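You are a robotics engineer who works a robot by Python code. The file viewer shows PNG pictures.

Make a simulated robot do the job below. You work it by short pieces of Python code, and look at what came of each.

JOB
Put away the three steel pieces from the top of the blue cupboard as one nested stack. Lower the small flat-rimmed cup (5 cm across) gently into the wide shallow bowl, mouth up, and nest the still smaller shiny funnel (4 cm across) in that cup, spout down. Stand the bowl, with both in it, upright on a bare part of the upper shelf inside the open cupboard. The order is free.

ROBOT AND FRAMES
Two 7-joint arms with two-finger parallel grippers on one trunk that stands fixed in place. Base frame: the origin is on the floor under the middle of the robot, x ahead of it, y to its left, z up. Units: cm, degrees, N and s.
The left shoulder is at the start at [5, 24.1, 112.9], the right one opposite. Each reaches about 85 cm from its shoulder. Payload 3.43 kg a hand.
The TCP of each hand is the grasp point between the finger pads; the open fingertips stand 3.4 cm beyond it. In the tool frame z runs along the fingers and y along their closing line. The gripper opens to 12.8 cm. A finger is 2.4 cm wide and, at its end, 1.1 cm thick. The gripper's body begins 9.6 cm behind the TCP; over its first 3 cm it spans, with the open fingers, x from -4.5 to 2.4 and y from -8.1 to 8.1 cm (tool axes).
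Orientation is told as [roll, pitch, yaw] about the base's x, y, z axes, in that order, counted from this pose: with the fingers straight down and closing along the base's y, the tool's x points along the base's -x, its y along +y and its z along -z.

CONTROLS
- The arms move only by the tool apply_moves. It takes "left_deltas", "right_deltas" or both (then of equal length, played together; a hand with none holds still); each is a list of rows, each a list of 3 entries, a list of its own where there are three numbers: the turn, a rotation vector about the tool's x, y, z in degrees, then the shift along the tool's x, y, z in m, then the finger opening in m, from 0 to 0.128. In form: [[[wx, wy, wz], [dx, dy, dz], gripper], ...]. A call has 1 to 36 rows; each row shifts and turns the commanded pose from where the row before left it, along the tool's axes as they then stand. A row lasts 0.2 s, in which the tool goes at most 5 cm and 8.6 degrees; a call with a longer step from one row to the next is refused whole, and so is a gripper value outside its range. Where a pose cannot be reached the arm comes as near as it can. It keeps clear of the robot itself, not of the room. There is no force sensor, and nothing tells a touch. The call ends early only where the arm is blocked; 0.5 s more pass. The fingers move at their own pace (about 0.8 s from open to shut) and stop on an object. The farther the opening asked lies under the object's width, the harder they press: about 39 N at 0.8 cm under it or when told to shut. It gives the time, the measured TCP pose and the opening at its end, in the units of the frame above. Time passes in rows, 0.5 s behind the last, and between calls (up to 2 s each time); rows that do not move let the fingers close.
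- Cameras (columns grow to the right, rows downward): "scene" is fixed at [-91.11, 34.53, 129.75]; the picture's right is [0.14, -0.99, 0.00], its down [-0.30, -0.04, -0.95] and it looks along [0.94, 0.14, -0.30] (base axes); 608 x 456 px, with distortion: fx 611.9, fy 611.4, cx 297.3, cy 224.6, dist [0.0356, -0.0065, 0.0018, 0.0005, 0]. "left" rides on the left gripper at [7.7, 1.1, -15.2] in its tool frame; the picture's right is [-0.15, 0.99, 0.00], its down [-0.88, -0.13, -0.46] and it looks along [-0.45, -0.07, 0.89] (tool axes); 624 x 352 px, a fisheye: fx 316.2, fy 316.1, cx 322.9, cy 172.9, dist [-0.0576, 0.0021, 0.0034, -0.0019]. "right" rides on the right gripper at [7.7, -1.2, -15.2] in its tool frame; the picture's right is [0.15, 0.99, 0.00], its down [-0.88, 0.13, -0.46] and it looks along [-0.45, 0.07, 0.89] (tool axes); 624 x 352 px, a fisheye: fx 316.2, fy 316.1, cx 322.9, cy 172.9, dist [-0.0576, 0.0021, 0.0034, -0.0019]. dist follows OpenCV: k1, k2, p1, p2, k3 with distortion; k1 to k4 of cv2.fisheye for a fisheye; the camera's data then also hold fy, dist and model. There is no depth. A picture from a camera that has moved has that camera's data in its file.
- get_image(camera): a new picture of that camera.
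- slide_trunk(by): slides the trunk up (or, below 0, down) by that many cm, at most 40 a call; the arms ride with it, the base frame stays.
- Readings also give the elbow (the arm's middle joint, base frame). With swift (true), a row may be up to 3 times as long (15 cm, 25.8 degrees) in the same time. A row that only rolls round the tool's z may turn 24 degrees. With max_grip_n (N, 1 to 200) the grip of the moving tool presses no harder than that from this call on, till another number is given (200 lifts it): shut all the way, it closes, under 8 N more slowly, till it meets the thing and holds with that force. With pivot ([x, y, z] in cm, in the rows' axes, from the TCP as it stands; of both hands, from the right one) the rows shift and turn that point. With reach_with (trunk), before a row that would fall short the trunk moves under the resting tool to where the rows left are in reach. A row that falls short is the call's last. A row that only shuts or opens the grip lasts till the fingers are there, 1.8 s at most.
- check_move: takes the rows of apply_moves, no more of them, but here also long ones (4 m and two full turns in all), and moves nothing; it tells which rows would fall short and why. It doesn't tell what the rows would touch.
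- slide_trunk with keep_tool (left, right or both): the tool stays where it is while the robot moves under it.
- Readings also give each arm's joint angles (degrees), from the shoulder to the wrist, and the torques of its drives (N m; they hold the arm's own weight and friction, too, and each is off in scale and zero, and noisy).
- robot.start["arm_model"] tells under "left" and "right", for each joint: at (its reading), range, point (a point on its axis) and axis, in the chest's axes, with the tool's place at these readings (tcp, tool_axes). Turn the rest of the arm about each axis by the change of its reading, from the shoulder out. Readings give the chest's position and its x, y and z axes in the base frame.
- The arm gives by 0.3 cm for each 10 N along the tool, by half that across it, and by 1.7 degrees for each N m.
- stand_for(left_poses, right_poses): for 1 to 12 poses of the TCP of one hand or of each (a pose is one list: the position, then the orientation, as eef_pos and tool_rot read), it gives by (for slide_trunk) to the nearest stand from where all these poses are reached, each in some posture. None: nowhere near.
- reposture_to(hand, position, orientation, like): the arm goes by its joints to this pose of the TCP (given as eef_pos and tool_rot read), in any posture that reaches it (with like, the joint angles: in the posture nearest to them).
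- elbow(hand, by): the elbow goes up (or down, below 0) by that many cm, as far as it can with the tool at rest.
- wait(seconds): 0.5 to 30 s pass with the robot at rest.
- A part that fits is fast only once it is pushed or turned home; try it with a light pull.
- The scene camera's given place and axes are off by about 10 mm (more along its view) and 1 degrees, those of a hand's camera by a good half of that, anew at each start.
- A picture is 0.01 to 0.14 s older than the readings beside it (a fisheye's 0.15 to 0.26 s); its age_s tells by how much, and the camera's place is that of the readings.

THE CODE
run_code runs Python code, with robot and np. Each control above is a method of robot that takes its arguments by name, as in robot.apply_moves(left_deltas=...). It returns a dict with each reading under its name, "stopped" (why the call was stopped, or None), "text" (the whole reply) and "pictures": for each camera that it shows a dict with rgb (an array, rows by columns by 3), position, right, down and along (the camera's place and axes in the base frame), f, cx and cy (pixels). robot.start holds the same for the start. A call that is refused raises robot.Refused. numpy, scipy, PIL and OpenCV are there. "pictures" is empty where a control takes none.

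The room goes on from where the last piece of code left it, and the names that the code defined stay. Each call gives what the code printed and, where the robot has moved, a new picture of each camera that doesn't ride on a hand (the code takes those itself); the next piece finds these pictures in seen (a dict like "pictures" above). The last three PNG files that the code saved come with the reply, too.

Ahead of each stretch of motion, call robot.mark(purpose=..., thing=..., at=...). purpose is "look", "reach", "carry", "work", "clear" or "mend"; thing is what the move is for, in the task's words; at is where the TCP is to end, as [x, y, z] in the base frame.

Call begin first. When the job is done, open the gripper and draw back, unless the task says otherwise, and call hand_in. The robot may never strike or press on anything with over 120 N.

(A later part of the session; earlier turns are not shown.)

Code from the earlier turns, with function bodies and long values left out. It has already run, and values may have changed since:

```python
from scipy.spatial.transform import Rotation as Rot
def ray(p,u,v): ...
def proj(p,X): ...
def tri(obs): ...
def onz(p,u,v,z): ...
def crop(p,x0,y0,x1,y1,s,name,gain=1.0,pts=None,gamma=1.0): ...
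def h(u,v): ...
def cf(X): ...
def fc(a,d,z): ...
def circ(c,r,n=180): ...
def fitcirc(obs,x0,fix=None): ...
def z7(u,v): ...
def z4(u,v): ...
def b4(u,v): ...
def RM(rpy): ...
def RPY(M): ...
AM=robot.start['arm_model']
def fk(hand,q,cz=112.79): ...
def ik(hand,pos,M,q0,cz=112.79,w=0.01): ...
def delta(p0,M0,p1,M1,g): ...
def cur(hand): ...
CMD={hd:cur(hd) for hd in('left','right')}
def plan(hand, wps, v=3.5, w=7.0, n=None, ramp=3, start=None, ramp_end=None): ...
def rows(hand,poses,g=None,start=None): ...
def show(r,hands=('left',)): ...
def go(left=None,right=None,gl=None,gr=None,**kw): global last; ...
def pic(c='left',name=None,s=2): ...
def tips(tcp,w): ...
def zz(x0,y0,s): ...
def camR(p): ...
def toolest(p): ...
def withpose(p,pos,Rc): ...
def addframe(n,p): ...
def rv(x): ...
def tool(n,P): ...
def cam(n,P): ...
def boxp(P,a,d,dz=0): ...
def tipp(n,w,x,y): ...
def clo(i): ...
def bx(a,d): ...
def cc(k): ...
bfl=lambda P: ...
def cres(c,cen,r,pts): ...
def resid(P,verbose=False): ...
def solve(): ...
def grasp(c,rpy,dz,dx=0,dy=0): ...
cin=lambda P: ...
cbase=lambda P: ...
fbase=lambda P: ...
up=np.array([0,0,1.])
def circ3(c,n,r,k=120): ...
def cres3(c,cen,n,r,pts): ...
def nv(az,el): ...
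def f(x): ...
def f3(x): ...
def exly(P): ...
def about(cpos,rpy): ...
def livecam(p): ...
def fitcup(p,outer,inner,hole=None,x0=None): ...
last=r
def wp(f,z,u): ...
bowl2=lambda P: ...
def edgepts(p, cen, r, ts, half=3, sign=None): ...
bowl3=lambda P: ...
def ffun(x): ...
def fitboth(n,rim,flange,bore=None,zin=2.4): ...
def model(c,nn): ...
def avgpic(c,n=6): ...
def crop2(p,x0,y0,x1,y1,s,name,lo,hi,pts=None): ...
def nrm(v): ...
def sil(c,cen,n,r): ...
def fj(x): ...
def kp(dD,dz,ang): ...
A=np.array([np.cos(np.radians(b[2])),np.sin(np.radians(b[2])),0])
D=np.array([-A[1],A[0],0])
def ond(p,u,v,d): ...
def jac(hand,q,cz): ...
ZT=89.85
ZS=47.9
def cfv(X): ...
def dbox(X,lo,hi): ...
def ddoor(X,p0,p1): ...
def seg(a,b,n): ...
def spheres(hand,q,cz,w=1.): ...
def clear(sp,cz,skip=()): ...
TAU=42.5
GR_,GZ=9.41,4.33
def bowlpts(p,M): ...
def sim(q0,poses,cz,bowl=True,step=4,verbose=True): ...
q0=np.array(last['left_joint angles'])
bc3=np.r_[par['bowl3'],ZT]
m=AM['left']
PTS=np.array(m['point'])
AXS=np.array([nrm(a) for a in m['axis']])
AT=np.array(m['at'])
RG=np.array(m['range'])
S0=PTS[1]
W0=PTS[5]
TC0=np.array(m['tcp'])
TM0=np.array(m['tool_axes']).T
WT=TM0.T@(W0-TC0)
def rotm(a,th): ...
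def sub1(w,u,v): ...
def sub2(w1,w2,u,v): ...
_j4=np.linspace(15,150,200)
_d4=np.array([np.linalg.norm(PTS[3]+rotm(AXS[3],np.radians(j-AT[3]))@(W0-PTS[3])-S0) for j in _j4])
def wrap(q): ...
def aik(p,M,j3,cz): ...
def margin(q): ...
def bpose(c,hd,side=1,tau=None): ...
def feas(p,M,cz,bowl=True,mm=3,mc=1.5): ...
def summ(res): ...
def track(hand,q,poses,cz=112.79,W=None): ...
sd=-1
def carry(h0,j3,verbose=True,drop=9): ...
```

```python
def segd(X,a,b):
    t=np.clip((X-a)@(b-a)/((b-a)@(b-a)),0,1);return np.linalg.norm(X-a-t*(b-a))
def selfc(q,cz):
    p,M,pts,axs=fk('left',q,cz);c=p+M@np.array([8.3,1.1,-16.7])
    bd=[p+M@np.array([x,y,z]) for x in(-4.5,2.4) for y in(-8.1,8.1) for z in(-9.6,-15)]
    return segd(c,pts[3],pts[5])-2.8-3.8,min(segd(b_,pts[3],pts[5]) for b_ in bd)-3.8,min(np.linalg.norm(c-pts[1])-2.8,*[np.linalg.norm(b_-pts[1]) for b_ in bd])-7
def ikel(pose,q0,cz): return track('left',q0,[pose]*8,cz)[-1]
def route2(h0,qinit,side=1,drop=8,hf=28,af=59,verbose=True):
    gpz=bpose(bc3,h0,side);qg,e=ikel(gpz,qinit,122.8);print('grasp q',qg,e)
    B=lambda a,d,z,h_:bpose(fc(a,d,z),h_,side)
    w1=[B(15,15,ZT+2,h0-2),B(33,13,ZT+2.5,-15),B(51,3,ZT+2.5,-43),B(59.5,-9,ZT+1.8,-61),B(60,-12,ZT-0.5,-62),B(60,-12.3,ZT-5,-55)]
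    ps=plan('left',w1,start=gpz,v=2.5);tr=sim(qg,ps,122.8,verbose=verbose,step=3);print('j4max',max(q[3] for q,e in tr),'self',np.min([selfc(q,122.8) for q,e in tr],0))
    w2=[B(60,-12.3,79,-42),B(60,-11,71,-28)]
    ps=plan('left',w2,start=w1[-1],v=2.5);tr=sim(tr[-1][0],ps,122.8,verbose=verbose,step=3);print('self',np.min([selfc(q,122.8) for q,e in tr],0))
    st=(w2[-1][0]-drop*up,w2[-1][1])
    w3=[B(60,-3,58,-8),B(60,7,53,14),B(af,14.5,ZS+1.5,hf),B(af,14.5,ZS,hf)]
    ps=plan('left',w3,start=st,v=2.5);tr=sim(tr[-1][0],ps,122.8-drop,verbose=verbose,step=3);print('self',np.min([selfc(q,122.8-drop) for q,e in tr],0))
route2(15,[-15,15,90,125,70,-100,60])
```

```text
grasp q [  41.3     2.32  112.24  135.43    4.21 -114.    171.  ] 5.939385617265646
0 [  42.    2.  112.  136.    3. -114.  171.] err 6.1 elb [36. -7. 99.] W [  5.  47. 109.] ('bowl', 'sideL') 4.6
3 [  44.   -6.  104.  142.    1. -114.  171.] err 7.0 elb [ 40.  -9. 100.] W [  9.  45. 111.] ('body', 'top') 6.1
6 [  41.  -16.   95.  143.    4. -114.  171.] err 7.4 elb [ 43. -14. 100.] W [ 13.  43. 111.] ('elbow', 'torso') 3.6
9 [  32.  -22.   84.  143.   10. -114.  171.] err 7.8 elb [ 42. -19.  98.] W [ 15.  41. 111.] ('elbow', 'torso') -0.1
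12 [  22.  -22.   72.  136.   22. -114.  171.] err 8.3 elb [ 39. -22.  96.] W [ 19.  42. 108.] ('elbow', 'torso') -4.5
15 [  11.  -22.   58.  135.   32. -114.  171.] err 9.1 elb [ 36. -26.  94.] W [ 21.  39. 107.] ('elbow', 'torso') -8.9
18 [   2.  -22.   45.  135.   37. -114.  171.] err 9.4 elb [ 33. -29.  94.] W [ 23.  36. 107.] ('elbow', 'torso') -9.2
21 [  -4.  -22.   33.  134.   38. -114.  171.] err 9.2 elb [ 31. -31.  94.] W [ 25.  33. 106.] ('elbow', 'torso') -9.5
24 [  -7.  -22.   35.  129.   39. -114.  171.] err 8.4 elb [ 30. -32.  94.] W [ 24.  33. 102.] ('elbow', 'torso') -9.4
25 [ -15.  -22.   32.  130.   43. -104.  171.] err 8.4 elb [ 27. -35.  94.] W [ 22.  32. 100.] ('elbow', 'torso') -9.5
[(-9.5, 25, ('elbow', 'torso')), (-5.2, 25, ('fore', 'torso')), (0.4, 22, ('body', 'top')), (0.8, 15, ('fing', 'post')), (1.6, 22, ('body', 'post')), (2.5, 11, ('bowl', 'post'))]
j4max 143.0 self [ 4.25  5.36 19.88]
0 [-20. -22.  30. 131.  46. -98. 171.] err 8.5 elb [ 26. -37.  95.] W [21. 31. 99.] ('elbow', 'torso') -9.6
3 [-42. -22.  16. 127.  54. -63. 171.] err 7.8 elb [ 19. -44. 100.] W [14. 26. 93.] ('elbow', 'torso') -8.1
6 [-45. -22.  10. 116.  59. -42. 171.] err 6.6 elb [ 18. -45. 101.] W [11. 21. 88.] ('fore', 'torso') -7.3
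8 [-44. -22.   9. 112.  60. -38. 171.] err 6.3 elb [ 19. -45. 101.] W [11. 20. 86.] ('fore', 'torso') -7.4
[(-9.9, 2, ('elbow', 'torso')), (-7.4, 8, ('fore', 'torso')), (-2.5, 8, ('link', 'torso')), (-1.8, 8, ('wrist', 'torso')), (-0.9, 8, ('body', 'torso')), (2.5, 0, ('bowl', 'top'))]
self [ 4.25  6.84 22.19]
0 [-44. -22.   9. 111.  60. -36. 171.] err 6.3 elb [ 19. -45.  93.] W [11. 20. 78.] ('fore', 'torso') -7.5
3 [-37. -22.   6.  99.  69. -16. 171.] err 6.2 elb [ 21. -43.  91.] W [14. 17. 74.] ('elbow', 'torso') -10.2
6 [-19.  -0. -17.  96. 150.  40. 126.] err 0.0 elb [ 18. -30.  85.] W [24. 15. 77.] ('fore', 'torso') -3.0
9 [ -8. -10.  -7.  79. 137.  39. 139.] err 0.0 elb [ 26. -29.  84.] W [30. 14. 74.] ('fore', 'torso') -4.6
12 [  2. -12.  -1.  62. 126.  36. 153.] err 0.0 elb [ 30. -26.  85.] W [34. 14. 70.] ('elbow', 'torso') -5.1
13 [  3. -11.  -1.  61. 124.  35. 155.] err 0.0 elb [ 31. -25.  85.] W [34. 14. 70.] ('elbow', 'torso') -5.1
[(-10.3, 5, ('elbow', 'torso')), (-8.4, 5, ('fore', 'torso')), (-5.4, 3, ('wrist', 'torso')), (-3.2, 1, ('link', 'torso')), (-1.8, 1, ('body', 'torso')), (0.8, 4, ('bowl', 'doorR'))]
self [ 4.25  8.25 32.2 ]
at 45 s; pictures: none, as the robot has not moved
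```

```python
def swiv(q,cz):
    p,M,pts,axs=fk('left',q,cz);n=nrm(pts[5]-pts[1]);e=pts[3]-pts[1];dn=nrm(-up+n*(n@up));lf=np.cross(n,dn)
    return np.degrees(np.arctan2(e@lf,e@dn))   # 0 down, + out (left), - in
def allsol(p,M,cz):
    out=[]
    for j3 in np.r_[np.arange(-146,147,3.),np.arange(80,100,.7),-np.arange(80,100,.7)]:
        for q in aik(p,M,j3,cz):
            if margin(q)>1.5:out.append(q)
    return out
def rep(name,pose,cz,branch=-1,bowl=True,lo=-180,hi=180):
    res=[]
    for q in allsol(*pose,cz):
        if q[5]*branch<0 or q[1]>90:continue
        s_=swiv(q,cz)
        if not lo<=s_<=hi:continue
        sp=spheres('left',q,cz)
        if bowl: sp['bowl']=(bowlpts(*pose),0.)
        cl=clear(sp,cz,skip=[('bowl','shelf'),('fing','shelf'),('fing','top'),('bowl','top'),('bowl','post')])
        c=min(min(cl.values()),selfc(q,cz)[0])
        if c>0:res.append((s_,margin(q),c,q,min(cl,key=cl.get)))
    res.sort(key=lambda r_:r_[0])
    if not res:print(name,'-');return
    b_=max(res,key=lambda r_:min(r_[1]/3,r_[2])+0.05*r_[2]);print(name,'swivel %.0f..%.0f'%(res[0][0],res[-1][0]),'best %.0f'%b_[0],np.round(b_[3]).astype(int),'m%.0f c%.1f'%b_[1:3],b_[4]);return b_[3]
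print('now',swiv(q0,112.9))
for side in(1,-1):
    print('side',side)
    B=lambda a,d,z,h_:bpose(fc(a,d,z),h_,side)
    for h_ in(-20,0,15,30):rep('grasp%d'%h_,bpose(bc3,h_,side),122.8,bowl=False,lo=-60,hi=140)
    for w_ in[(33,13,ZT+2,-25),(51,3,ZT+2,-48),(60,-11.5,ZT+1.5,-62),(60,-12,ZT-5,-55),(60,-12,79,-42),(60,-11,71,-28)]:rep(str(w_),B(*w_),122.8,lo=-60,hi=140)
    for w_ in[(60,-3,58,-8),(60,7,53,14),(59,14.5,ZS,28)]:rep(str(w_),B(*w_),114.8,lo=-60,hi=140)
```

```text
now -116.03236612803993
side 1
grasp-20 swivel 26..70 best 59 [ -51   32   79   93   99  -89 -162] m10 c2.7 ('fing', 'sideL')
grasp0 swivel 15..71 best 61 [ -54   17   79  113   91  -75 -140] m12 c3.3 ('fing', 'sideL')
grasp15 swivel 6..71 best 22 [ -21    4   91  127   63 -101 -132] m14 c4.3 ('fing', 'sideL')
grasp30 swivel -6..70 best 61 [-55   3  70 140  59 -64 -97] m4 c4.3 ('elbow', 'torso')
(33, 13, 91.85, -25) swivel 21..75 best 38 [ -28   25   64  123   79  -96 -135] m19 c4.3 ('elbow', 'doorL')
(51, 3, 91.85, -48) swivel 22..89 best 36 [ -14   32   31  130   73  -93 -127] m14 c4.3 ('fing', 'post')
(60, -11.5, 91.35, -62) swivel 9..108 best 9 [  -3    8   10  140   52 -110 -129] m4 c4.3 ('elbow', 'torso')
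(60, -12, 84.85, -55) swivel 6..115 best 14 [ -19   10    4  139   43  -89 -131] m5 c3.6 ('bowl', 'doorR')
(60, -12, 79, -42) swivel 1..118 best 113 [  76   55 -137  136  -15  -47   -1] m8 c2.9 ('wrist', 'torso')
(60, -11, 71, -28) -
(60, -3, 58, -8) -
(60, 7, 53, 14) swivel 14..121 best 34 [  5  23 -53  87 -27 -59  -8] m46 c2.7 ('bowl', 'sideR')
(59, 14.5, 47.9, 28) swivel 5..128 best 28 [ 12  10 -44  61 -32 -52   0] m33 c3.7 ('bowl', 'sideR')
side -1
grasp-20 swivel 55..70 best 70 [-61  33  76  93 107 -81  16] m5 c1.5 ('fing', 'sideL')
grasp0 swivel 31..71 best 61 [-54  17  79 113  91 -75  40] m12 c2.8 ('fing', 'sideL')
grasp15 swivel 15..71 best 54 [-48   7  79 127  76 -74  58] m17 c3.6 ('fing', 'sideL')
grasp30 swivel -2..70 best 61 [-55   3  70 140  59 -64  83] m4 c4.2 ('elbow', 'torso')
(33, 13, 91.85, -25) swivel 38..75 best 75 [-63  40  64 123  97 -62  46] m3 c3.8 ('body', 'top')
(51, 3, 91.85, -48) swivel 22..89 best 84 [-52  69  40 130  91 -49  59] m14 c4.2 ('fing', 'post')
(60, -11.5, 91.35, -62) swivel 9..108 best 108 [ 115   74 -143  140   65  -25   99] m4 c4.2 ('cam', 'torso')
(60, -12, 84.85, -55) swivel 6..115 best 14 [-19  10   4 139  43 -89  49] m5 c2.3 ('cam', 'torso')
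(60, -12, 79, -42) -
(60, -11, 71, -28) -
(60, -3, 58, -8) -
(60, 7, 53, 14) swivel 14..121 best 24 [ -1  18 -44  87 -30 -55 165] m7 c1.6 ('fore', 'torso')
(59, 14.5, 47.9, 28) swivel 5..128 best 56 [  23   18  -71   61  -17  -58 -164] m8 c3.1 ('elbow', 'top')
at 45 s; pictures: none, as the robot has not moved
```

```python
from scipy.optimize import minimize
CZ=122.9
def jpath(qa,qb,n=21):
    o=[fk('left',qa+(qb-qa)*u,CZ) for u in np.linspace(0,1,n)]
    P_=np.array([x[0] for x in o]);dev=max(segd(p,P_[0],P_[-1]) for p in P_)
    return P_,dev,min(P_[0,2],P_[-1,2])-P_[:,2].min(),o
H0=10
gpz=bpose(bc3,H0,1);pre=(gpz[0]-6*gpz[1][:,2],gpz[1])
qpre=min([q for q in allsol(*pre,CZ) if q[5]<0 and q[1]<90],key=lambda q:abs(swiv(q,CZ)-40));print(qpre)
def cost(qe):
    P_,dev,sink,o=jpath(q0,qe,11)
    L_=np.linalg.norm(np.diff(P_,axis=0),axis=1).sum()+np.linalg.norm(P_[-1]-pre[0])
    rot=np.degrees(Rot.from_matrix(o[-1][1].T@pre[1]).magnitude())
    return L_+0.15*rot+0.03*np.linalg.norm(qe-qpre)+5*max(0,dev-16.5)**2+5*max(0,sink-1)**2+max(0,qe[5]+35)**2+0.05*max(0,15-swiv(qe,CZ))**2+max(0,108-P_[-1,2])**2
best=None
for f_ in(0.75,0.9):
    s=minimize(cost,q0+(qpre-q0)*f_,method='Powell',bounds=[(a+8,b_-8) if i!=3 else (60,138) for i,(a,b_) in enumerate(RG)],options=dict(maxfev=1500,xtol=0.3,ftol=1e-3))
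    P_,dev,sink,o=jpath(q0,s.x);print(s.x,s.fun,dev,sink,swiv(s.x,CZ),P_[-1],RPY(o[-1][1]),o[-1][1][:,2])
    if best is None or s.fun<best.fun:best=s
P_,dev,sink,o=jpath(q0,best.x,11)
for u,x in zip(np.linspace(0,1,11),o):
    q=q0+(best.x-q0)*u;cl=clear(spheres('left',q,CZ,6),CZ);m_=min(cl,key=cl.get);print(np.round(x[0]),np.round(x[1][:,2],2),'elb',np.round(x[2][3]),m_,round(cl[m_],1),np.round(selfc(q,CZ),1))
print('direct',jpath(q0,qpre)[1:3])
```

```text
[ -40.54    8.25   95.4   125.01   83.09  -94.49 -130.44]
[ -34.71   -9.78   97.76  124.85   -9.75  -52.23 -119.42] 159.6823942623136 14.557953363452627 2.069855779831684 40.72955805804827 [-20.43  68.87 103.58] [50.34 70.36 -9.51] [-0.47  0.86 -0.21]
[  -8.34  -13.38   88.7   110.31 -155.84  -40.68   95.72] 194.4814711250682 13.546940655306784 4.347601598642612 12.315472207122006 [ -2.16  65.12 110.89] [139.02 -19.77  -8.64] [-0.15  0.69  0.71]
[ 24.  58. 106.] [ 0.38  0.39 -0.84] elb [ 33.  26. 137.] ('fing', 'top') 12.8 [ 4.2  7.5 15.1]
[ 14.  58. 102.] [-0.11  0.39 -0.92] elb [ 35.  26. 129.] ('fing', 'top') 6.9 [ 4.2  8.2 16.4]
[  4.  58. 103.] [-0.56  0.41 -0.72] elb [ 36.  25. 121.] ('fing', 'top') 9.4 [ 4.2  8.3 16.3]
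[ -2.  60. 109.] [-0.81  0.48 -0.33] elb [ 34.  25. 113.] ('elbow', 'torso') 15.0 [ 4.2  8.3 16.5]
[ -4.  63. 115.] [-0.8   0.59  0.09] elb [ 31.  24. 105.] ('elbow', 'top') 10.3 [ 4.2  8.3 16.5]
[ -1.  66. 119.] [-0.58  0.72  0.38] elb [25. 24. 99.] ('elbow', 'torso') 6.1 [ 4.2  8.3 19.9]
[  3.  69. 118.] [-0.28  0.85  0.44] elb [18. 23. 95.] ('elbow', 'torso') 0.9 [ 4.2  8.3 24.9]
[  4.  71. 113.] [-0.05  0.95  0.3 ] elb [10. 22. 92.] ('elbow', 'torso') -0.5 [ 4.2  8.3 24.8]
[  0.  72. 106.] [-0.    1.    0.04] elb [ 2. 22. 92.] ('elbow', 'torso') -1.1 [ 4.3  8.3 27.1]
[ -9.  72. 102.] [-0.17  0.97 -0.17] elb [-6. 21. 94.] ('elbow', 'torso') -1.6 [ 4.3  8.3 28.2]
[-20.  69. 104.] [-0.47  0.86 -0.21] elb [-13.  21.  98.] ('elbow', 'torso') -2.2 [ 4.3  8.3 28. ]
direct (np.float64(31.83537648897194), np.float64(0.0))
at 45 s; pictures: none, as the robot has not moved
```

```python
def fkf(q,cz=CZ):
    Rm=np.eye(3);t=np.zeros(3);pts=[]
    for i in range(7):
        pts.append(Rm@PTS[i]+t);Ri=rotm(AXS[i],np.radians(q[i]-AT[i]));t=t+Rm@(PTS[i]-Ri@PTS[i]);Rm=Rm@Ri
    c=np.array([0,0,cz]);return Rm@TC0+t+c,Rm@TM0,np.array(pts)+c
def jseg(qa,qb,n=9):
    o=[fkf(qa+(qb-qa)*u) for u in np.linspace(0,1,n)];P_=np.array([x[0] for x in o])
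    dev=max(segd(p,P_[0],P_[-1]) for p in P_);sink=min(P_[0,2],P_[-1,2])-P_[:,2].min()
    rot=sum(np.degrees(np.arccos(np.clip((np.trace(o[i][1].T@o[i+1][1])-1)/2,-1,1))) for i in range(n-1))
    E=np.array([x[2][3] for x in o]);ec=dbox(E,[-15,-17,0],[13,17,130]).min()-6
    return np.linalg.norm(np.diff(P_,axis=0),axis=1).sum(),dev,sink,rot,ec,P_[:,2].min()
pre=(gpz[0]-12*gpz[1][:,2],gpz[1])
qpre=min([q for q in allsol(*pre,CZ) if q[5]<0 and q[1]<90],key=lambda q:abs(swiv(q,CZ)-42));print(pre[0],qpre)
def cost2(qm):
    c=0
    for a,b_ in((q0,qm),(qm,qpre)):
        L_,dev,sink,rot,ec,zm=jseg(a,b_);c+=L_+0.1*rot+0.1*np.abs(a-b_).max()+2*max(0,dev-15)**2+5*max(0,sink-1)**2+3*max(0,3-ec)**2+3*max(0,103-zm)**2
    return c
best=None
for f_ in(0.35,0.5,0.65):
    s=minimize(cost2,q0+(qpre-q0)*f_,method='L-BFGS-B',bounds=[(a+8,b_-8) if i!=3 else (60,139) for i,(a,b_) in enumerate(RG)],options=dict(maxiter=80,eps=1e-3))
    print(np.round(s.x),round(s.fun),np.round(jseg(q0,s.x),1),np.round(jseg(s.x,qpre),1))
    if best is None or s.fun<best.fun:best=s
qm=best.x
for a,b_ in((q0,qm),(qm,qpre)):
  for u in np.linspace(0,1,6):
    q=a+(b_-a)*u;x=fkf(q);cl=clear(spheres('left',q,CZ,6),CZ);m_=min(cl,key=cl.get);print(np.round(x[0]),np.round(x[1][:,2],2),'elb',np.round(x[2][3]),'W',np.round(x[2][5]),m_,round(cl[m_],1),np.round(selfc(q,CZ),1))
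```

```text
[  7.38  55.71 103.03] [ -45.05    9.    106.    124.73   92.39 -100.24 -129.37]
[ 65. -11.  74. 106.  63.  57.  28.] 116 [ 13.3   4.    0.9 147.8  14.4 105.2] [ 37.   11.5   0.  293.6   2.7 103. ]
[ 68. -10. 118. 100. 134. -56. -18.] 117 [ 24.    6.6   1.4 173.4  14.5 104.8] [ 25.5   6.9   0.  255.    2.7 103. ]
[ 34.  -3. 124.  91. 127. -81. -50.] 113 [ 32.4  10.5   0.3 240.1   5.1 102.9] [ 14.8   4.8   0.  186.9   2.8 103. ]
[ 24.  58. 106.] [ 0.38  0.39 -0.84] elb [ 33.  26. 137.] W [ 15.  48. 126.] ('fing', 'top') 12.8 [ 4.2  7.5 15.1]
[ 17.  66. 103.] [-0.13  0.64 -0.75] elb [ 36.  26. 128.] W [ 20.  51. 121.] ('fing', 'top') 7.7 [ 4.2  8.3 21.6]
[ 13.  72. 104.] [-0.42  0.83 -0.36] elb [ 36.  26. 119.] W [ 23.  52. 113.] ('body', 'top') 9.6 [ 4.2  8.3 25.9]
[ 13.  73. 106.] [-0.42  0.9   0.14] elb [ 33.  25. 110.] W [ 23.  52. 103.] ('wrist', 'top') 7.7 [ 4.2  8.3 28.8]
[ 13.  70. 106.] [-0.19  0.81  0.55] elb [ 28.  25. 102.] W [18. 51. 93.] ('wrist', 'top') -2.2 [ 4.2  8.3 28.9]
[ 13.  63. 103.] [0.14 0.6  0.79] elb [22. 24. 97.] W [ 9. 49. 85.] ('link', 'top') -3.9 [ 3.8  6.2 28.3]
[ 13.  63. 103.] [0.14 0.6  0.79] elb [22. 24. 97.] W [ 9. 49. 85.] ('link', 'top') -3.9 [ 3.8  6.2 28.3]
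[ 11.  62. 107.] [0.53 0.47 0.71] elb [14. 26. 93.] W [-1. 51. 90.] ('cam', 'top') -3.2 [ 4.2  5.3 24.9]
[ 11.  61. 108.] [0.83 0.34 0.44] elb [ 5. 27. 92.] W [-8. 53. 98.] ('cam', 'top') 3.1 [ 4.3  5.  22.9]
[ 12.  59. 107.] [0.97 0.23 0.04] elb [-3. 28. 93.] W [-11.  54. 106.] ('elbow', 'torso') 5.2 [ 4.3  4.7 22.4]
[ 10.  57. 105.] [ 0.91  0.15 -0.38] elb [-11.  30.  97.] W [-11.  54. 114.] ('elbow', 'torso') 6.5 [ 4.3  3.6 23. ]
[  7.  56. 103.] [ 0.67  0.12 -0.74] elb [-17.  31. 102.] W [ -8.  53. 120.] ('fing', 'top') 7.9 [ 4.3  3.4 19.7]
at 45 s; pictures: none, as the robot has not moved
```

```python
HP=np.array([[0,0,-23.6],[0,0,-17],[8.3,1.1,-16.7],[-1,8,-11],[-1,-8,-11],[0,3.5,3],[0,-3.5,3]]);HR=np.array([5.2,4.5,2.8,3.5,3.5,1.5,1.5])
def jseg(qa,qb,n=9):
    o=[fkf(qa+(qb-qa)*u) for u in np.linspace(0,1,n)];P_=np.array([x[0] for x in o])
    dev=max(segd(p,P_[0],P_[-1]) for p in P_);sink=min(P_[0,2],P_[-1,2])-P_[:,2].min()
    rot=sum(np.degrees(np.arccos(np.clip((np.trace(o[i][1].T@o[i+1][1])-1)/2,-1,1))) for i in range(n-1))
    E=np.array([x[2][3] for x in o]);ec=dbox(E,[-15,-17,0],[13,17,130]).min()-6
    hc=min((dbox(cfv(x[0]+HP@x[1].T),[-8,-35,0],[75,45,94.2])-HR).min() for x in o)
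    return np.linalg.norm(np.diff(P_,axis=0),axis=1).sum(),dev,sink,rot,ec,hc
pre=(gpz[0]-13*gpz[1][:,2]+1.5*up,gpz[1])
qpre=min([q for q in allsol(*pre,CZ) if q[5]<0 and q[1]<90],key=lambda q:abs(swiv(q,CZ)-42));print(pre[0],qpre)
def cost2(qm):
    c=0
    for a,b_ in((q0,qm),(qm,qpre)):
        L_,dev,sink,rot,ec,hc=jseg(a,b_);c+=L_+0.15*rot+0.1*np.abs(a-b_).max()+2*max(0,dev-15)**2+5*max(0,sink-1)**2+3*max(0,3-ec)**2+5*max(0,6-hc)**2
    return c
best=None
for f_ in(0.3,0.5,0.7):
    s=minimize(cost2,q0+(qpre-q0)*f_,method='L-BFGS-B',bounds=[(a+8,b_-8) if i!=3 else (60,139) for i,(a,b_) in enumerate(RG)],options=dict(maxiter=80,eps=1e-3))
    print(np.round(s.x),round(s.fun),np.round(jseg(q0,s.x),1),np.round(jseg(s.x,qpre),1))
    if best is None or s.fun<best.fun:best=s
qm=best.x
for a,b_ in((q0,qm),(qm,qpre)):
  for u in np.linspace(0,1,6):
    q=a+(b_-a)*u;x=fkf(q);cl=clear(spheres('left',q,CZ,6),CZ);m_=min(cl,key=cl.get);print(np.round(x[0]),np.round(x[1][:,2],2),'elb',np.round(x[2][3]),'W',np.round(x[2][5]),m_,round(cl[m_],1),np.round(selfc(q,CZ),1))
qg=track('left',qpre,plan('left',[gpz],start=pre),CZ)[-1][0]
def route2(qg,h0,side=1,drop=8,hf=30,af=59,verbose=True):
    gpz=bpose(bc3,h0,side);print('grasp q',qg,swiv(qg,CZ))
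    B=lambda a,d,z,h_:bpose(fc(a,d,z),h_,side)
    w1=[B(15,15,ZT+2,h0-2),B(33,13,ZT+2.5,-20),B(51,3,ZT+2.5,-47),B(59.5,-9,ZT+1.8,-62),B(60,-12.3,ZT-0.5,-63),B(60,-12.5,ZT-5,-55),B(60,-12,78,-42),B(59.5,-7,71,-31)]
    ps=plan('left',w1,start=gpz,v=2.5);tr=sim(qg,ps,CZ,verbose=verbose,step=3);print('j4max',max(q[3] for q,e in tr),'self',np.min([selfc(q,CZ) for q,e in tr],0))
    st=(w1[-1][0]-drop*up,w1[-1][1])
    w3=[B(59,-1,57,-12),B(59.5,8,52.5,12),B(af,14.5,ZS+1.5,hf),B(af,14.5,ZS,hf)]
    ps=plan('left',w3,start=st,v=2.5);tr=sim(tr[-1][0],ps,CZ-drop,verbose=verbose,step=3);print('self',np.min([selfc(q,CZ-drop) for q,e in tr],0))
route2(qg,H0)
```

```text
[  6.71  55.59 105.26] [ -48.64   10.33  109.    124.55   96.59 -100.36 -127.17]
[ 75. -12.  79. 119.  71.  31.  22.] 145 [ 22.2   6.5   0.7 145.1  16.    5.7] [ 30.9   5.    0.  294.3   2.8   5. ]
[ 42.  -5.  85. 115. 110. -15. -24.] 160 [ 37.4  12.4   1.1 208.    8.4   5.4] [ 29.9   4.8   0.  225.6   2.9   5. ]
[ 48.  -7.  89. 118. 134. -15. -57.] 158 [ 30.6   8.7   0.7 211.    9.9   5.8] [ 33.7   7.7   0.  222.5   2.7   5. ]
[ 24.  58. 106.] [ 0.38  0.39 -0.84] elb [ 33.  26. 137.] W [ 15.  48. 126.] ('fing', 'top') 12.8 [ 4.2  7.5 15.1]
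[ 20.  60. 105.] [ 0.12  0.45 -0.89] elb [ 35.  25. 133.] W [ 17.  49. 126.] ('fing', 'top') 10.7 [ 4.2  8.1 17. ]
[ 17.  62. 107.] [-0.14  0.53 -0.84] elb [ 36.  24. 128.] W [ 20.  49. 126.] ('fing', 'top') 11.5 [ 4.2  8.3 19.7]
[ 15.  64. 109.] [-0.35  0.63 -0.7 ] elb [ 36.  22. 124.] W [ 23.  50. 126.] ('fing', 'top') 14.3 [ 4.2  8.3 20.4]
[ 15.  67. 113.] [-0.47  0.74 -0.49] elb [ 36.  21. 120.] W [ 26.  49. 124.] ('elbow', 'chest') 17.1 [ 4.2  8.3 21.9]
[ 18.  68. 116.] [-0.48  0.84 -0.25] elb [ 35.  20. 116.] W [ 29.  49. 122.] ('elbow', 'torso') 14.8 [ 4.2  8.3 23.4]
[ 18.  68. 116.] [-0.48  0.84 -0.25] elb [ 35.  20. 116.] W [ 29.  49. 122.] ('elbow', 'torso') 14.8 [ 4.2  8.3 23.4]
[ 15.  72. 117.] [-0.32  0.91  0.25] elb [ 29.  22. 103.] W [ 23.  51. 111.] ('elbow', 'torso') 9.0 [ 4.2  8.3 25. ]
[ 16.  72. 118.] [0.14 0.85 0.5 ] elb [18. 25. 95.] W [ 13.  52. 106.] ('elbow', 'torso') 2.4 [ 4.2  8.3 25. ]
[ 17.  69. 115.] [0.65 0.67 0.35] elb [ 5. 27. 92.] W [  2.  53. 107.] ('elbow', 'torso') 3.9 [ 4.3  8.2 23.1]
[ 15.  63. 110.] [ 0.9   0.41 -0.16] elb [-8. 29. 95.] W [ -6.  53. 113.] ('elbow', 'torso') 6.3 [ 4.3  7.2 21.8]
[  7.  56. 105.] [ 0.67  0.12 -0.74] elb [-18.  32. 103.] W [ -9.  53. 123.] ('elbow', 'torso') 8.9 [ 4.3  3.2 19.4]
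grasp q [ -36.97    8.14   84.84  122.83   74.51  -87.82 -131.46] 40.49428108292167
0 [ -37.    9.   85.  123.   75.  -88. -131.] err 0.0 elb [  6. -32.  99.] W [ -0.  54. 112.] ('bowl', 'sideL') 4.6
3 [ -36.   13.   81.  127.   77.  -91. -128.] err 0.0 elb [  5. -29.  99.] W [  4.  54. 114.] ('body', 'top') 8.2
6 [ -33.   20.   71.  128.   77.  -92. -129.] err 0.0 elb [  5. -25.  99.] W [ 10.  53. 114.] ('elbow', 'doorL') 7.1
9 [ -29.   26.   59.  128.   78.  -92. -129.] err 0.0 elb [  5. -21.  99.] W [ 16.  51. 114.] ('bowl', 'post') 3.1
12 [ -23.   31.   46.  129.   77.  -91. -127.] err 0.0 elb [  5. -17.  99.] W [ 21.  47. 114.] ('bowl', 'post') 2.6
15 [ -17.   35.   32.  131.   75.  -90. -124.] err 0.0 elb [  7. -14.  99.] W [ 25.  43. 114.] ('fing', 'post') 4.3
18 [ -11.   36.   19.  134.   72.  -89. -122.] err 0.0 elb [  9. -12.  98.] W [ 27.  37. 114.] ('elbow', 'doorL') 7.0
21 [  -4.   34.    3.  137.   66.  -88. -118.] err 0.0 elb [ 12. -11.  97.] W [ 28.  31. 113.] ('elbow', 'top') 7.2
24 [ -17.   28.   -3.  139.   50.  -79. -119.] err 0.0 elb [  9. -18.  96.] W [ 24.  28. 108.] ('bowl', 'top') 2.8
27 [ -30.   17.   -9.  135.   29.  -63. -117.] err 0.0 elb [  8. -26.  96.] W [ 20.  24. 101.] ('bowl', 'doorR') 3.2
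30 [ -33.   11.   -8.  124.   22.  -51. -117.] err 0.0 elb [ 10. -30.  96.] W [20. 23. 94.] ('cam', 'top') 1.6
32 [ -32.   10.   -7.  121.   22.  -48. -117.] err 0.0 elb [ 10. -30.  96.] W [20. 24. 93.] ('cam', 'top') 1.0
[(1.0, 32, ('cam', 'top')), (2.2, 29, ('wrist', 'torso')), (2.3, 32, ('bowl', 'doorR')), (2.3, 32, ('cam', 'post')), (2.5, 11, ('bowl', 'post')), (2.7, 25, ('bowl', 'top'))]
j4max 139.4359360030137 self [ 4.25  4.86 20.09]
0 [ -32.    9.   -7.  120.   21.  -48. -116.] err 0.0 elb [ 10. -30.  88.] W [20. 23. 84.] ('bowl', 'doorR') 2.2
3 [ -30.   -4.   -3.  108.    9.  -38. -111.] err 0.0 elb [ 16. -35.  87.] W [21. 21. 79.] ('elbow', 'torso') -1.2
6 [-18. -22.   9.  93. -12. -29. -99.] err 0.0 elb [ 27. -36.  87.] W [25. 17. 75.] ('elbow', 'torso') -10.2
9 [ -3. -22.  11.  73. -52. -30. -48.] err 0.0 elb [ 32. -31.  86.] W [33. 14. 73.] ('elbow', 'torso') -10.1
12 [  5. -21.  15.  59. -67. -28. -29.] err 0.0 elb [ 34. -28.  86.] W [35. 13. 70.] ('elbow', 'torso') -9.4
[(-10.2, 6, ('elbow', 'torso')), (-8.3, 9, ('fore', 'torso')), (1.5, 3, ('wrist', 'torso')), (1.7, 3, ('bowl', 'doorR')), (2.4, 0, ('cam', 'post')), (3.2, 7, ('bowl', 'sideR'))]
self [ 4.25  8.25 32.68]
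at 45 s; pictures: none, as the robot has not moved
```

```python
st=fkf(q0)[:2]
way=[fkf(q0+(qm-q0)*u)[:2] for u in(0.33,0.66,1.0)]
way=[(way[0][0]+2*up,way[0][1]),(way[1][0]+2*up,way[1][1]),(way[2][0]+1.5*up,way[2][1])]
ps=plan('left',way,start=st,w=7.8);tr=track('left',q0,ps,CZ);qm2=tr[-1][0];print(len(ps),np.round(qm2),tr[-1][1])
for sw in(42,55):
    qp=min([q for q in allsol(*pre,CZ) if q[5]<0 and q[1]<90],key=lambda q:abs(swiv(q,CZ)-sw));print(sw,swiv(qp,CZ),np.round(qp),np.round(jseg(qm2,qp,21),1))
    qg=track('left',qp,plan('left',[gpz],start=pre),CZ)[-1][0]
    route2(qg,H0,verbose=False)
B=lambda a,d,z,h_:bpose(fc(a,d,z),h_,1)
for sw in(45,60,75,90):
    mid=B(59.5,-7,63,-31)
    qq=min([q for q in allsol(*mid,CZ-8) if q[5]<0 and q[1]<90],key=lambda q:abs(swiv(q,CZ-8)-sw));print(sw,np.round(qq),fkf(qq,CZ-8)[2][3])
    w3=[B(59,-1,57,-12),B(59.5,8,52.5,12),B(59,14.5,ZS+1.5,28),B(59,14.5,ZS,28)]
    tr=sim(qq,plan('left',w3,start=mid,v=2.5),CZ-8,step=6)
```

```text
22 [ 75. -11.  76. 119.  72.  34.  18.] 0.003416945223827672
42 42.161167939305834 [ -49.   10.  109.  125.   97. -100. -127.] [ 32.1   4.8   0.  293.8   2.7   5. ]
grasp q [ -36.97    8.14   84.84  122.83   74.51  -87.82 -131.46] 40.49428108292167
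[(1.0, 32, ('cam', 'top')), (2.2, 29, ('wrist', 'torso')), (2.3, 32, ('bowl', 'doorR')), (2.3, 32, ('cam', 'post')), (2.5, 11, ('bowl', 'post')), (2.7, 25, ('bowl', 'top'))]
j4max 139.4359360030137 self [ 4.25  4.86 20.09]
[(-10.2, 6, ('elbow', 'torso')), (-8.3, 9, ('fore', 'torso')), (1.5, 3, ('wrist', 'torso')), (1.7, 3, ('bowl', 'doorR')), (2.4, 0, ('cam', 'post')), (3.2, 7, ('bowl', 'sideR'))]
self [ 4.25  8.25 32.68]
55 58.457683555380775 [ -62.    6.  103.  125.  104.  -86. -130.] [ 29.3   4.5   0.  295.2   1.5   3.8]
grasp q [ -51.15   10.15   78.86  122.83   81.5   -73.57 -128.4 ] 56.859561365024405
[(1.0, 32, ('cam', 'top')), (2.2, 29, ('wrist', 'torso')), (2.3, 32, ('bowl', 'doorR')), (2.3, 32, ('cam', 'post')), (2.5, 11, ('bowl', 'post')), (2.7, 25, ('bowl', 'top'))]
j4max 139.4330024299351 self [ 4.25  6.78 20.09]
[(-10.2, 8, ('elbow', 'torso')), (-8.3, 9, ('fore', 'torso')), (1.5, 3, ('wrist', 'torso')), (1.7, 3, ('bowl', 'doorR')), (2.4, 0, ('cam', 'post')), (2.7, 0, ('elbow', 'doorL'))]
self [ 4.25  8.25 32.68]
45 [-22.  37. -29. 121.   9. -40. -76.] [-2.82 42.16 90.86]
0 [-22.  36. -29. 120.   7. -40. -75.] err 0.0 elb [  6. -17.  91.] W [20. 23. 84.] ('elbow', 'doorL') 0.5
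6 [-18.   1. -13.  93. -25. -37. -58.] err 0.0 elb [ 19. -29.  85.] W [25. 17. 75.] ('fore', 'torso') -1.3
12 [  3. -14.   4.  60. -58. -33. -28.] err 0.0 elb [ 32. -26.  85.] W [34. 14. 70.] ('elbow', 'torso') -6.3
[(-6.6, 10, ('elbow', 'torso')), (-5.2, 10, ('fore', 'torso')), (0.5, 0, ('elbow', 'doorL')), (1.5, 0, ('upper', 'doorL')), (1.5, 3, ('wrist', 'torso')), (1.7, 3, ('bowl', 'doorR'))]
60 [-12.  48. -44. 121.  -0. -39. -55.] [ 2.05 46.15 93.22]
0 [-12.  47. -43. 120.  -2. -39. -54.] err 0.0 elb [  6. -10.  93.] W [20. 23. 84.] ('elbow', 'doorL') 1.0
6 [-12.  16. -30.  93. -27. -44. -36.] err 0.0 elb [ 16. -21.  85.] W [25. 17. 75.] ('fore', 'torso') 0.9
12 [  5.  -0. -21.  60. -45. -44. -13.] err 0.0 elb [ 28. -21.  84.] W [34. 14. 70.] ('fore', 'torso') -0.4
[(-0.4, 11, ('fore', 'torso')), (0.2, 12, ('elbow', 'torso')), (0.7, 1, ('elbow', 'doorL')), (1.5, 3, ('wrist', 'torso')), (1.7, 1, ('upper', 'doorL')), (1.7, 3, ('bowl', 'doorR'))]
75 [  5.  55. -65. 121.  -9. -40. -34.] [ 7.6  48.58 95.94]
0 [  5.  54. -65. 120. -10. -41. -33.] err 0.0 elb [ 8. -5. 96.] W [20. 23. 84.] ('elbow', 'top') 1.3
6 [  1.  29. -53.  93. -25. -53. -13.] err 0.0 elb [ 15. -12.  87.] W [25. 17. 75.] ('bowl', 'doorR') 3.1
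12 [ 12.  11. -46.  60. -31. -53.   2.] err 0.0 elb [ 26. -15.  85.] W [34. 14. 70.] ('bowl', 'sideR') 3.7
[(1.2, 1, ('elbow', 'top')), (1.5, 3, ('wrist', 'torso')), (1.7, 3, ('bowl', 'doorR')), (2.2, 1, ('upper', 'top')), (2.4, 0, ('cam', 'post')), (2.4, 2, ('elbow', 'doorL'))]
90 [ 29.  58. -93. 121. -17. -44. -14.] [13.79 49.31 99.01]
0 [ 28.  57. -93. 120. -18. -44. -13.] err 0.0 elb [12.  0. 99.] W [20. 23. 84.] ('fore', 'top') 1.5
6 [ 21.  36. -82.  93. -19. -60.   8.] err 0.0 elb [19. -5. 91.] W [25. 17. 75.] ('elbow', 'top') -1.3
12 [ 25.  18. -74.  60. -15. -58.  18.] err 0.0 elb [28. -9. 88.] W [34. 14. 70.] ('elbow', 'top') 2.5
[(-1.7, 5, ('elbow', 'top')), (-0.7, 5, ('upper', 'top')), (0.2, 3, ('fore', 'top')), (1.5, 3, ('wrist', 'torso')), (1.7, 3, ('bowl', 'doorR')), (2.4, 0, ('cam', 'post'))]
at 45 s; pictures: none, as the robot has not moved
```

```python
def pl(p): return [float(v) for v in p[0]]+[float(v) for v in RPY(p[1])]
for nm,p_ in [('grasp',gpz),('top',B(33,13,ZT+2.5,-20)),('edge0',B(59.5,-9,ZT+1.8,-62)),('edge1',B(60,-12.3,ZT-0.5,-63)),('down',B(60,-12.5,ZT-5,-55)),('down2',B(60,-12,78,-42)),('in',B(59.5,-7,71,-31)),('in2',B(59,-1,65,-12)),('in3',B(59.5,8,60,12)),('in4',B(59,14.5,ZS+8,28)),('shelf',B(59,14.5,ZS,28))]:
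    print(nm,robot.stand_for(left_poses=[pl(p_)])['text'],'|',robot.check_move(left_deltas=[delta(*CMD['left'],*p_,.02)])['text'])
```

```text
grasp by: 0.0 | every row is in reach
top by: 0.0 | every row is in reach
edge0 by: 0.0 | left hand would fall short: row 1 (row 1: joint 6, 7 at its end (1 is at the shoulder); short by 28.3 cm and 120.0 degrees; another posture of the arm reaches the last pose; with reach_with the robot looks for a place from which the rows are in reach)
edge1 by: -10.0 | left hand would fall short: row 1 (row 1: the arm would meet the robot's body; short by 32.7 cm and 131.0 degrees; the last pose is in reach with the trunk moved by -5.0 cm; with reach_with the robot looks for a place from which the rows are in reach)
down by: 10.0 | left hand would fall short: row 1 (row 1: joint 4 at its end (1 is at the shoulder); short by 41.4 cm and 163.0 degrees; the last pose is in reach with the trunk moved by 10.0 cm; with reach_with the robot looks for a place from which the rows are in reach)
down2 by: 10.0 | left hand would fall short: row 1 (row 1: joint 4 at its end (1 is at the shoulder); short by 43.7 cm and 153.0 degrees; the last pose is in reach with the trunk moved by 5.0 cm; with reach_with the robot looks for a place from which the rows are in reach)
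in by: 0.0 | left hand would fall short: row 1 (row 1: joint 4 at its end (1 is at the shoulder); short by 43.9 cm and 142.0 degrees; another posture of the arm reaches the last pose; with reach_with the robot looks for a place from which the rows are in reach)
in2 by: 0.0 | left hand would fall short: row 1 (row 1: joint 4 at its end (1 is at the shoulder); short by 45.6 cm and 126.0 degrees; another posture of the arm reaches the last pose; with reach_with the robot looks for a place from which the rows are in reach)
in3 by: 0.0 | left hand would fall short: row 1 (row 1: joint 4 at its end (1 is at the shoulder); short by 47.4 cm and 104.0 degrees; another posture of the arm reaches the last pose; with reach_with the robot looks for a place from which the rows are in reach)
in4 by: 0.0 | left hand would fall short: row 1 (row 1: joint 4 at its end (1 is at the shoulder); short by 47.5 cm and 88.0 degrees; another posture of the arm reaches the last pose; with reach_with the robot looks for a place from which the rows are in reach)
shelf by: -10.0 | left hand would fall short: row 1 (row 1: the arm would meet the other arm; short by 42.2 cm and 71.0 degrees; another posture of the arm reaches the last pose; with reach_with the robot looks for a place from which the rows are in reach)
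at 45 s; pictures: scene
```

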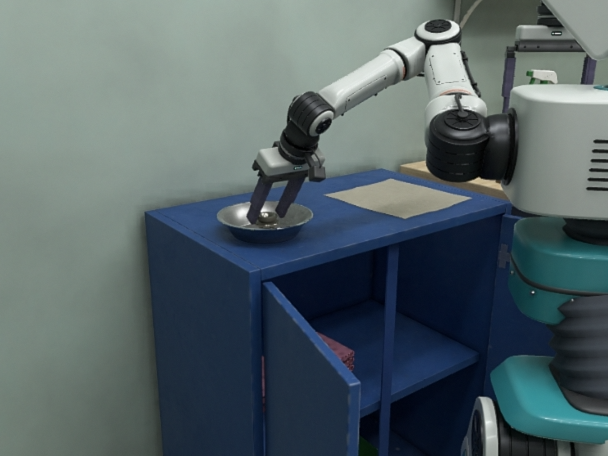

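```python
for nm,p_ in [('mid',B(51,3,ZT+2.5,-47)),('edge0',B(59.5,-9,ZT+1.8,-62)),('edge0b',B(60,-11.5,ZT+1.3,-64)),('edge1',B(60,-12.3,ZT-0.5,-63)),('down',B(60,-12.5,ZT-5,-55)),('down2',B(60,-12,78,-42)),('in',B(59.5,-7,71,-31)),('in2',B(59,-1,65,-12)),('in3',B(59.5,8,60,12)),('in4',B(59,14.5,ZS+8,28))]:
    p2=(p_[0]-9.9*up,p_[1])
    print(nm,robot.stand_for(left_poses=[pl(p2)])['text'],'|',robot.check_move(left_deltas=[delta(*CMD['left'],*p2,.02)])['text'].split(';')[2:3])
```

```text
mid by: 0.0 | [' another posture of the arm reaches the last pose']
edge0 by: 0.0 | [' another posture of the arm reaches the last pose']
edge0b by: 0.0 | [' another posture of the arm reaches the last pose']
edge1 by: 0.0 | [' another posture of the arm reaches the last pose']
down by: 0.0 | [' another posture of the arm reaches the last pose']
down2 by: 0.0 | [' another posture of the arm reaches the last pose']
in by: 0.0 | [' another posture of the arm reaches the last pose']
in2 by: 0.0 | [' another posture of the arm reaches the last pose']
in3 by: 0.0 | [' another posture of the arm reaches the last pose']
in4 by: -10.0 | [' another posture of the arm reaches the last pose']
at 45 s; pictures: scene
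```

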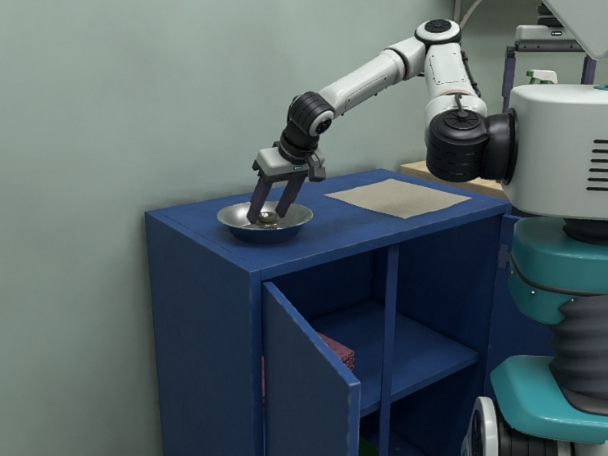

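```python
print(last['trunk travel left (down, up)'])
robot.mark(purpose='clear',thing='shiny funnel',at=[float(v) for v in CMD['left'][0]+9.9*up])
r=robot.slide_trunk(by=min(9.9,last['trunk travel left (down, up)'][1]));last=r;show(r,('left','right'));print(r['trunk travel left (down, up)'])
CMD['left']=cur('left');CMD['right']=cur('right')
L20=pic()
```

```text
[-30.0, 10.1]
t 46.3 stopped None
left [24.03, 57.45, 106.04] [0.2, -33.3, 45.2] w 5.99 q [116.8, 0.7, 94.6, 136.6, 109.7, 70.1, 79.0] elbow [32.86, 26.55, 136.24] tq [9.45, -2.67, -5.1, -1.49, 0.48, 0.2, -0.07]
right [37.02, 4.75, 125.85] [0.0, 0.0, 0.0] w 12.81 q [114.4, -0.7, -68.7, 75.4, -69.5, 114.8, -94.6] elbow [32.56, -22.04, 136.23] tq [11.95, 2.17, 5.46, -1.6, 0.1, 0.09, -0.1]
chest [0.04, 0.05, 122.69]
[-39.9, 0.2]
at 46 s; pictures: scene, left.png
```

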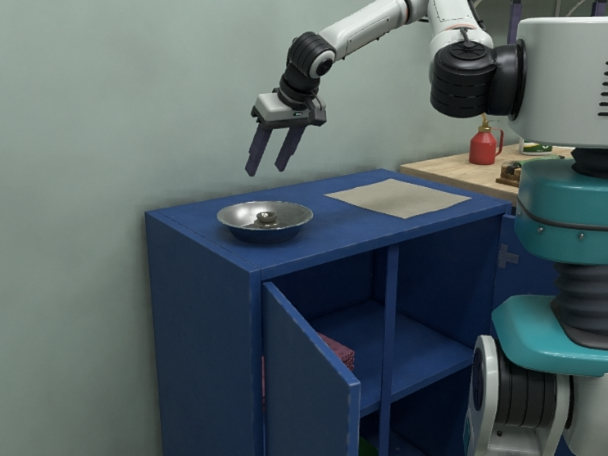

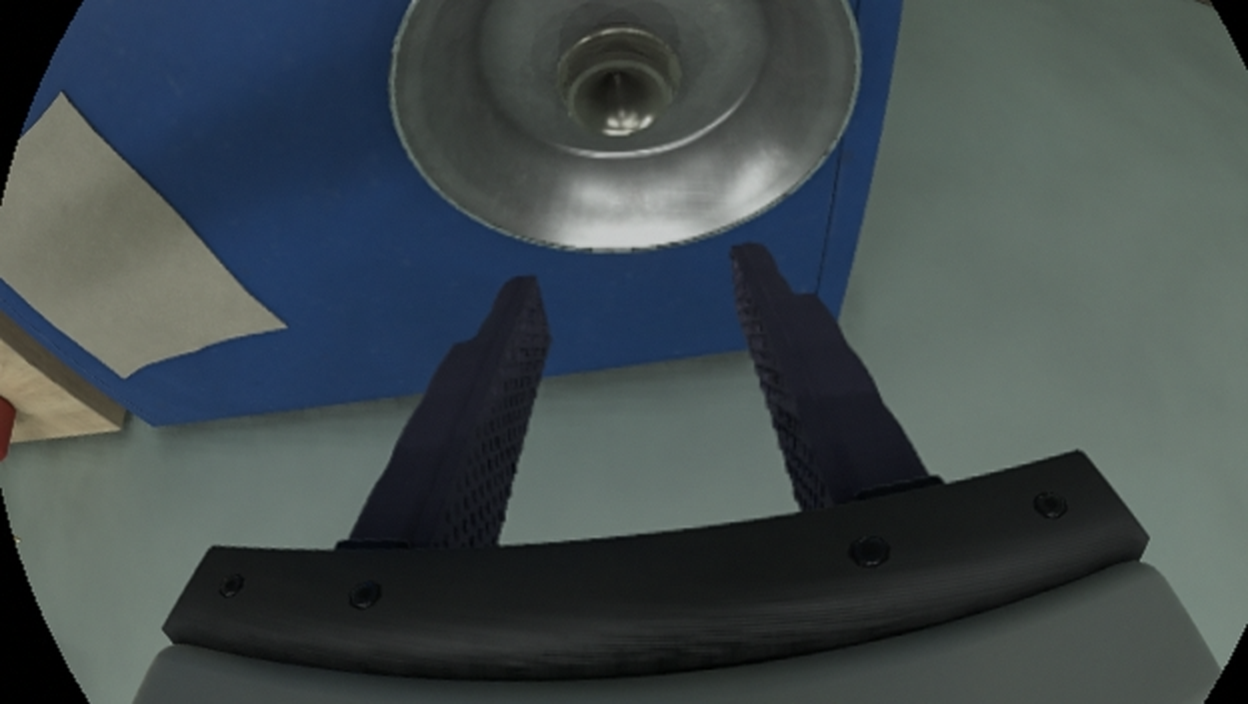

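```python
CZ=122.7
q0=np.array(last['left_joint angles'])
way=[fkf(q0+(qm-q0)*u,CZ)[:2] for u in(0.33,0.66,1.0)]
way=[(way[0][0]+2.5*up,way[0][1]),(way[1][0]+3*up,way[1][1]),(way[2][0]+3*up,way[2][1])]
ps=plan('left',way,w=8.2,ramp=2)
print(robot.check_move(left_deltas=rows('left',ps,0.02))['text'])
robot.mark(purpose='reach',thing='wide shallow bowl',at=[float(v) for v in gpz[0]])
r=go(left=ps,gl=0.021,max_grip_n=200)
q1=np.array(r['left_joint angles'])
pre=(gpz[0]-13*gpz[1][:,2]+3*up,gpz[1])
qp=min([q for q in allsol(*pre,CZ) if q[5]<0 and q[1]<90],key=lambda q:abs(swiv(q,CZ)-42));print(pre[0],swiv(qp,CZ),np.round(qp),np.round(jseg(q1,qp,21),1))
```

```text
every row is in reach
left rows 20 pos err [0.27 0.01 0.11] rot err [-0.13 -0.11 -0.14]
t 50.8 stopped None
left [18.16, 68.48, 119.18] [-25.2, 73.9, -86.5] w 2.06 q [77.2, -10.3, 74.8, 118.5, 71.2, 34.4, 16.7] elbow [35.15, 20.58, 116.57] tq [11.84, 1.1, -6.35, 1.31, -0.17, -0.94, -0.14]
chest [0.08, 0.0, 122.71]
[  6.71  55.59 106.76] 39.33414235011085 [ -48.   13.  112.  124.   98. -103. -124.] [ 31.5   4.9   0.  293.    3.7   5.9]
at 51 s; pictures: scene
```

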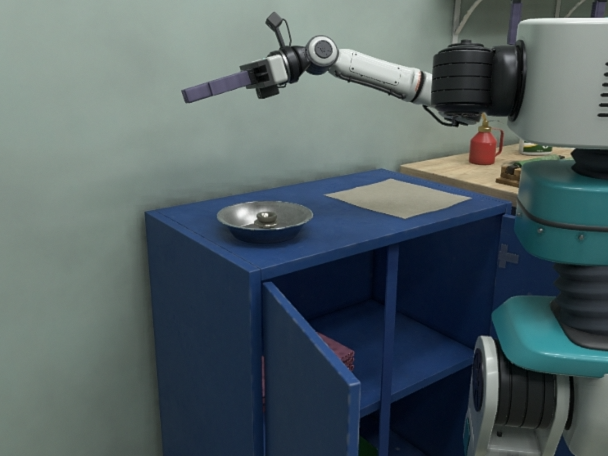

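```python
r=robot.reposture_to(hand='left',position=[float(v) for v in pre[0]],orientation=[float(v) for v in RPY(pre[1])],like=[float(v) for v in qp]);last=r;show(r);print(r['text'][:300])
CMD['left']=(pre[0].copy(),pre[1])
print(cur('left')[0]-pre[0],swiv(np.array(r['left_joint angles']),CZ))
L21=pic()
```

```text
t 61.5 stopped None
left [6.62, 55.62, 106.71] [42.7, -0.1, -80.0] w 2.06 q [-55.1, 10.3, 109.3, 124.4, 101.4, -95.9, -125.7] elbow [-20.24, 31.81, 105.67] tq [-7.24, 4.64, 4.3, 1.75, 0.54, 0.74, -0.09]
chest [0.08, 0.0, 122.69]
t: 61.5
left_eef_pos: [6.62, 55.62, 106.71]
left_tool_rot: [42.7, -0.1, -80.0]
left_width: 2.06
left_joint angles: [-55.1, 10.3, 109.3, 124.4, 101.4, -95.9, -125.7]
left_joint torques: [-7.24, 4.64, 4.3, 1.75, 0.54, 0.74, -0.09]
left_elbow: [-20.24, 31.81, 105.67]
right_eef_pos: [37.04, 4.78, 125.92
[-0.09  0.03 -0.05] 47.82117163940351
at 62 s; pictures: scene, left.png
```

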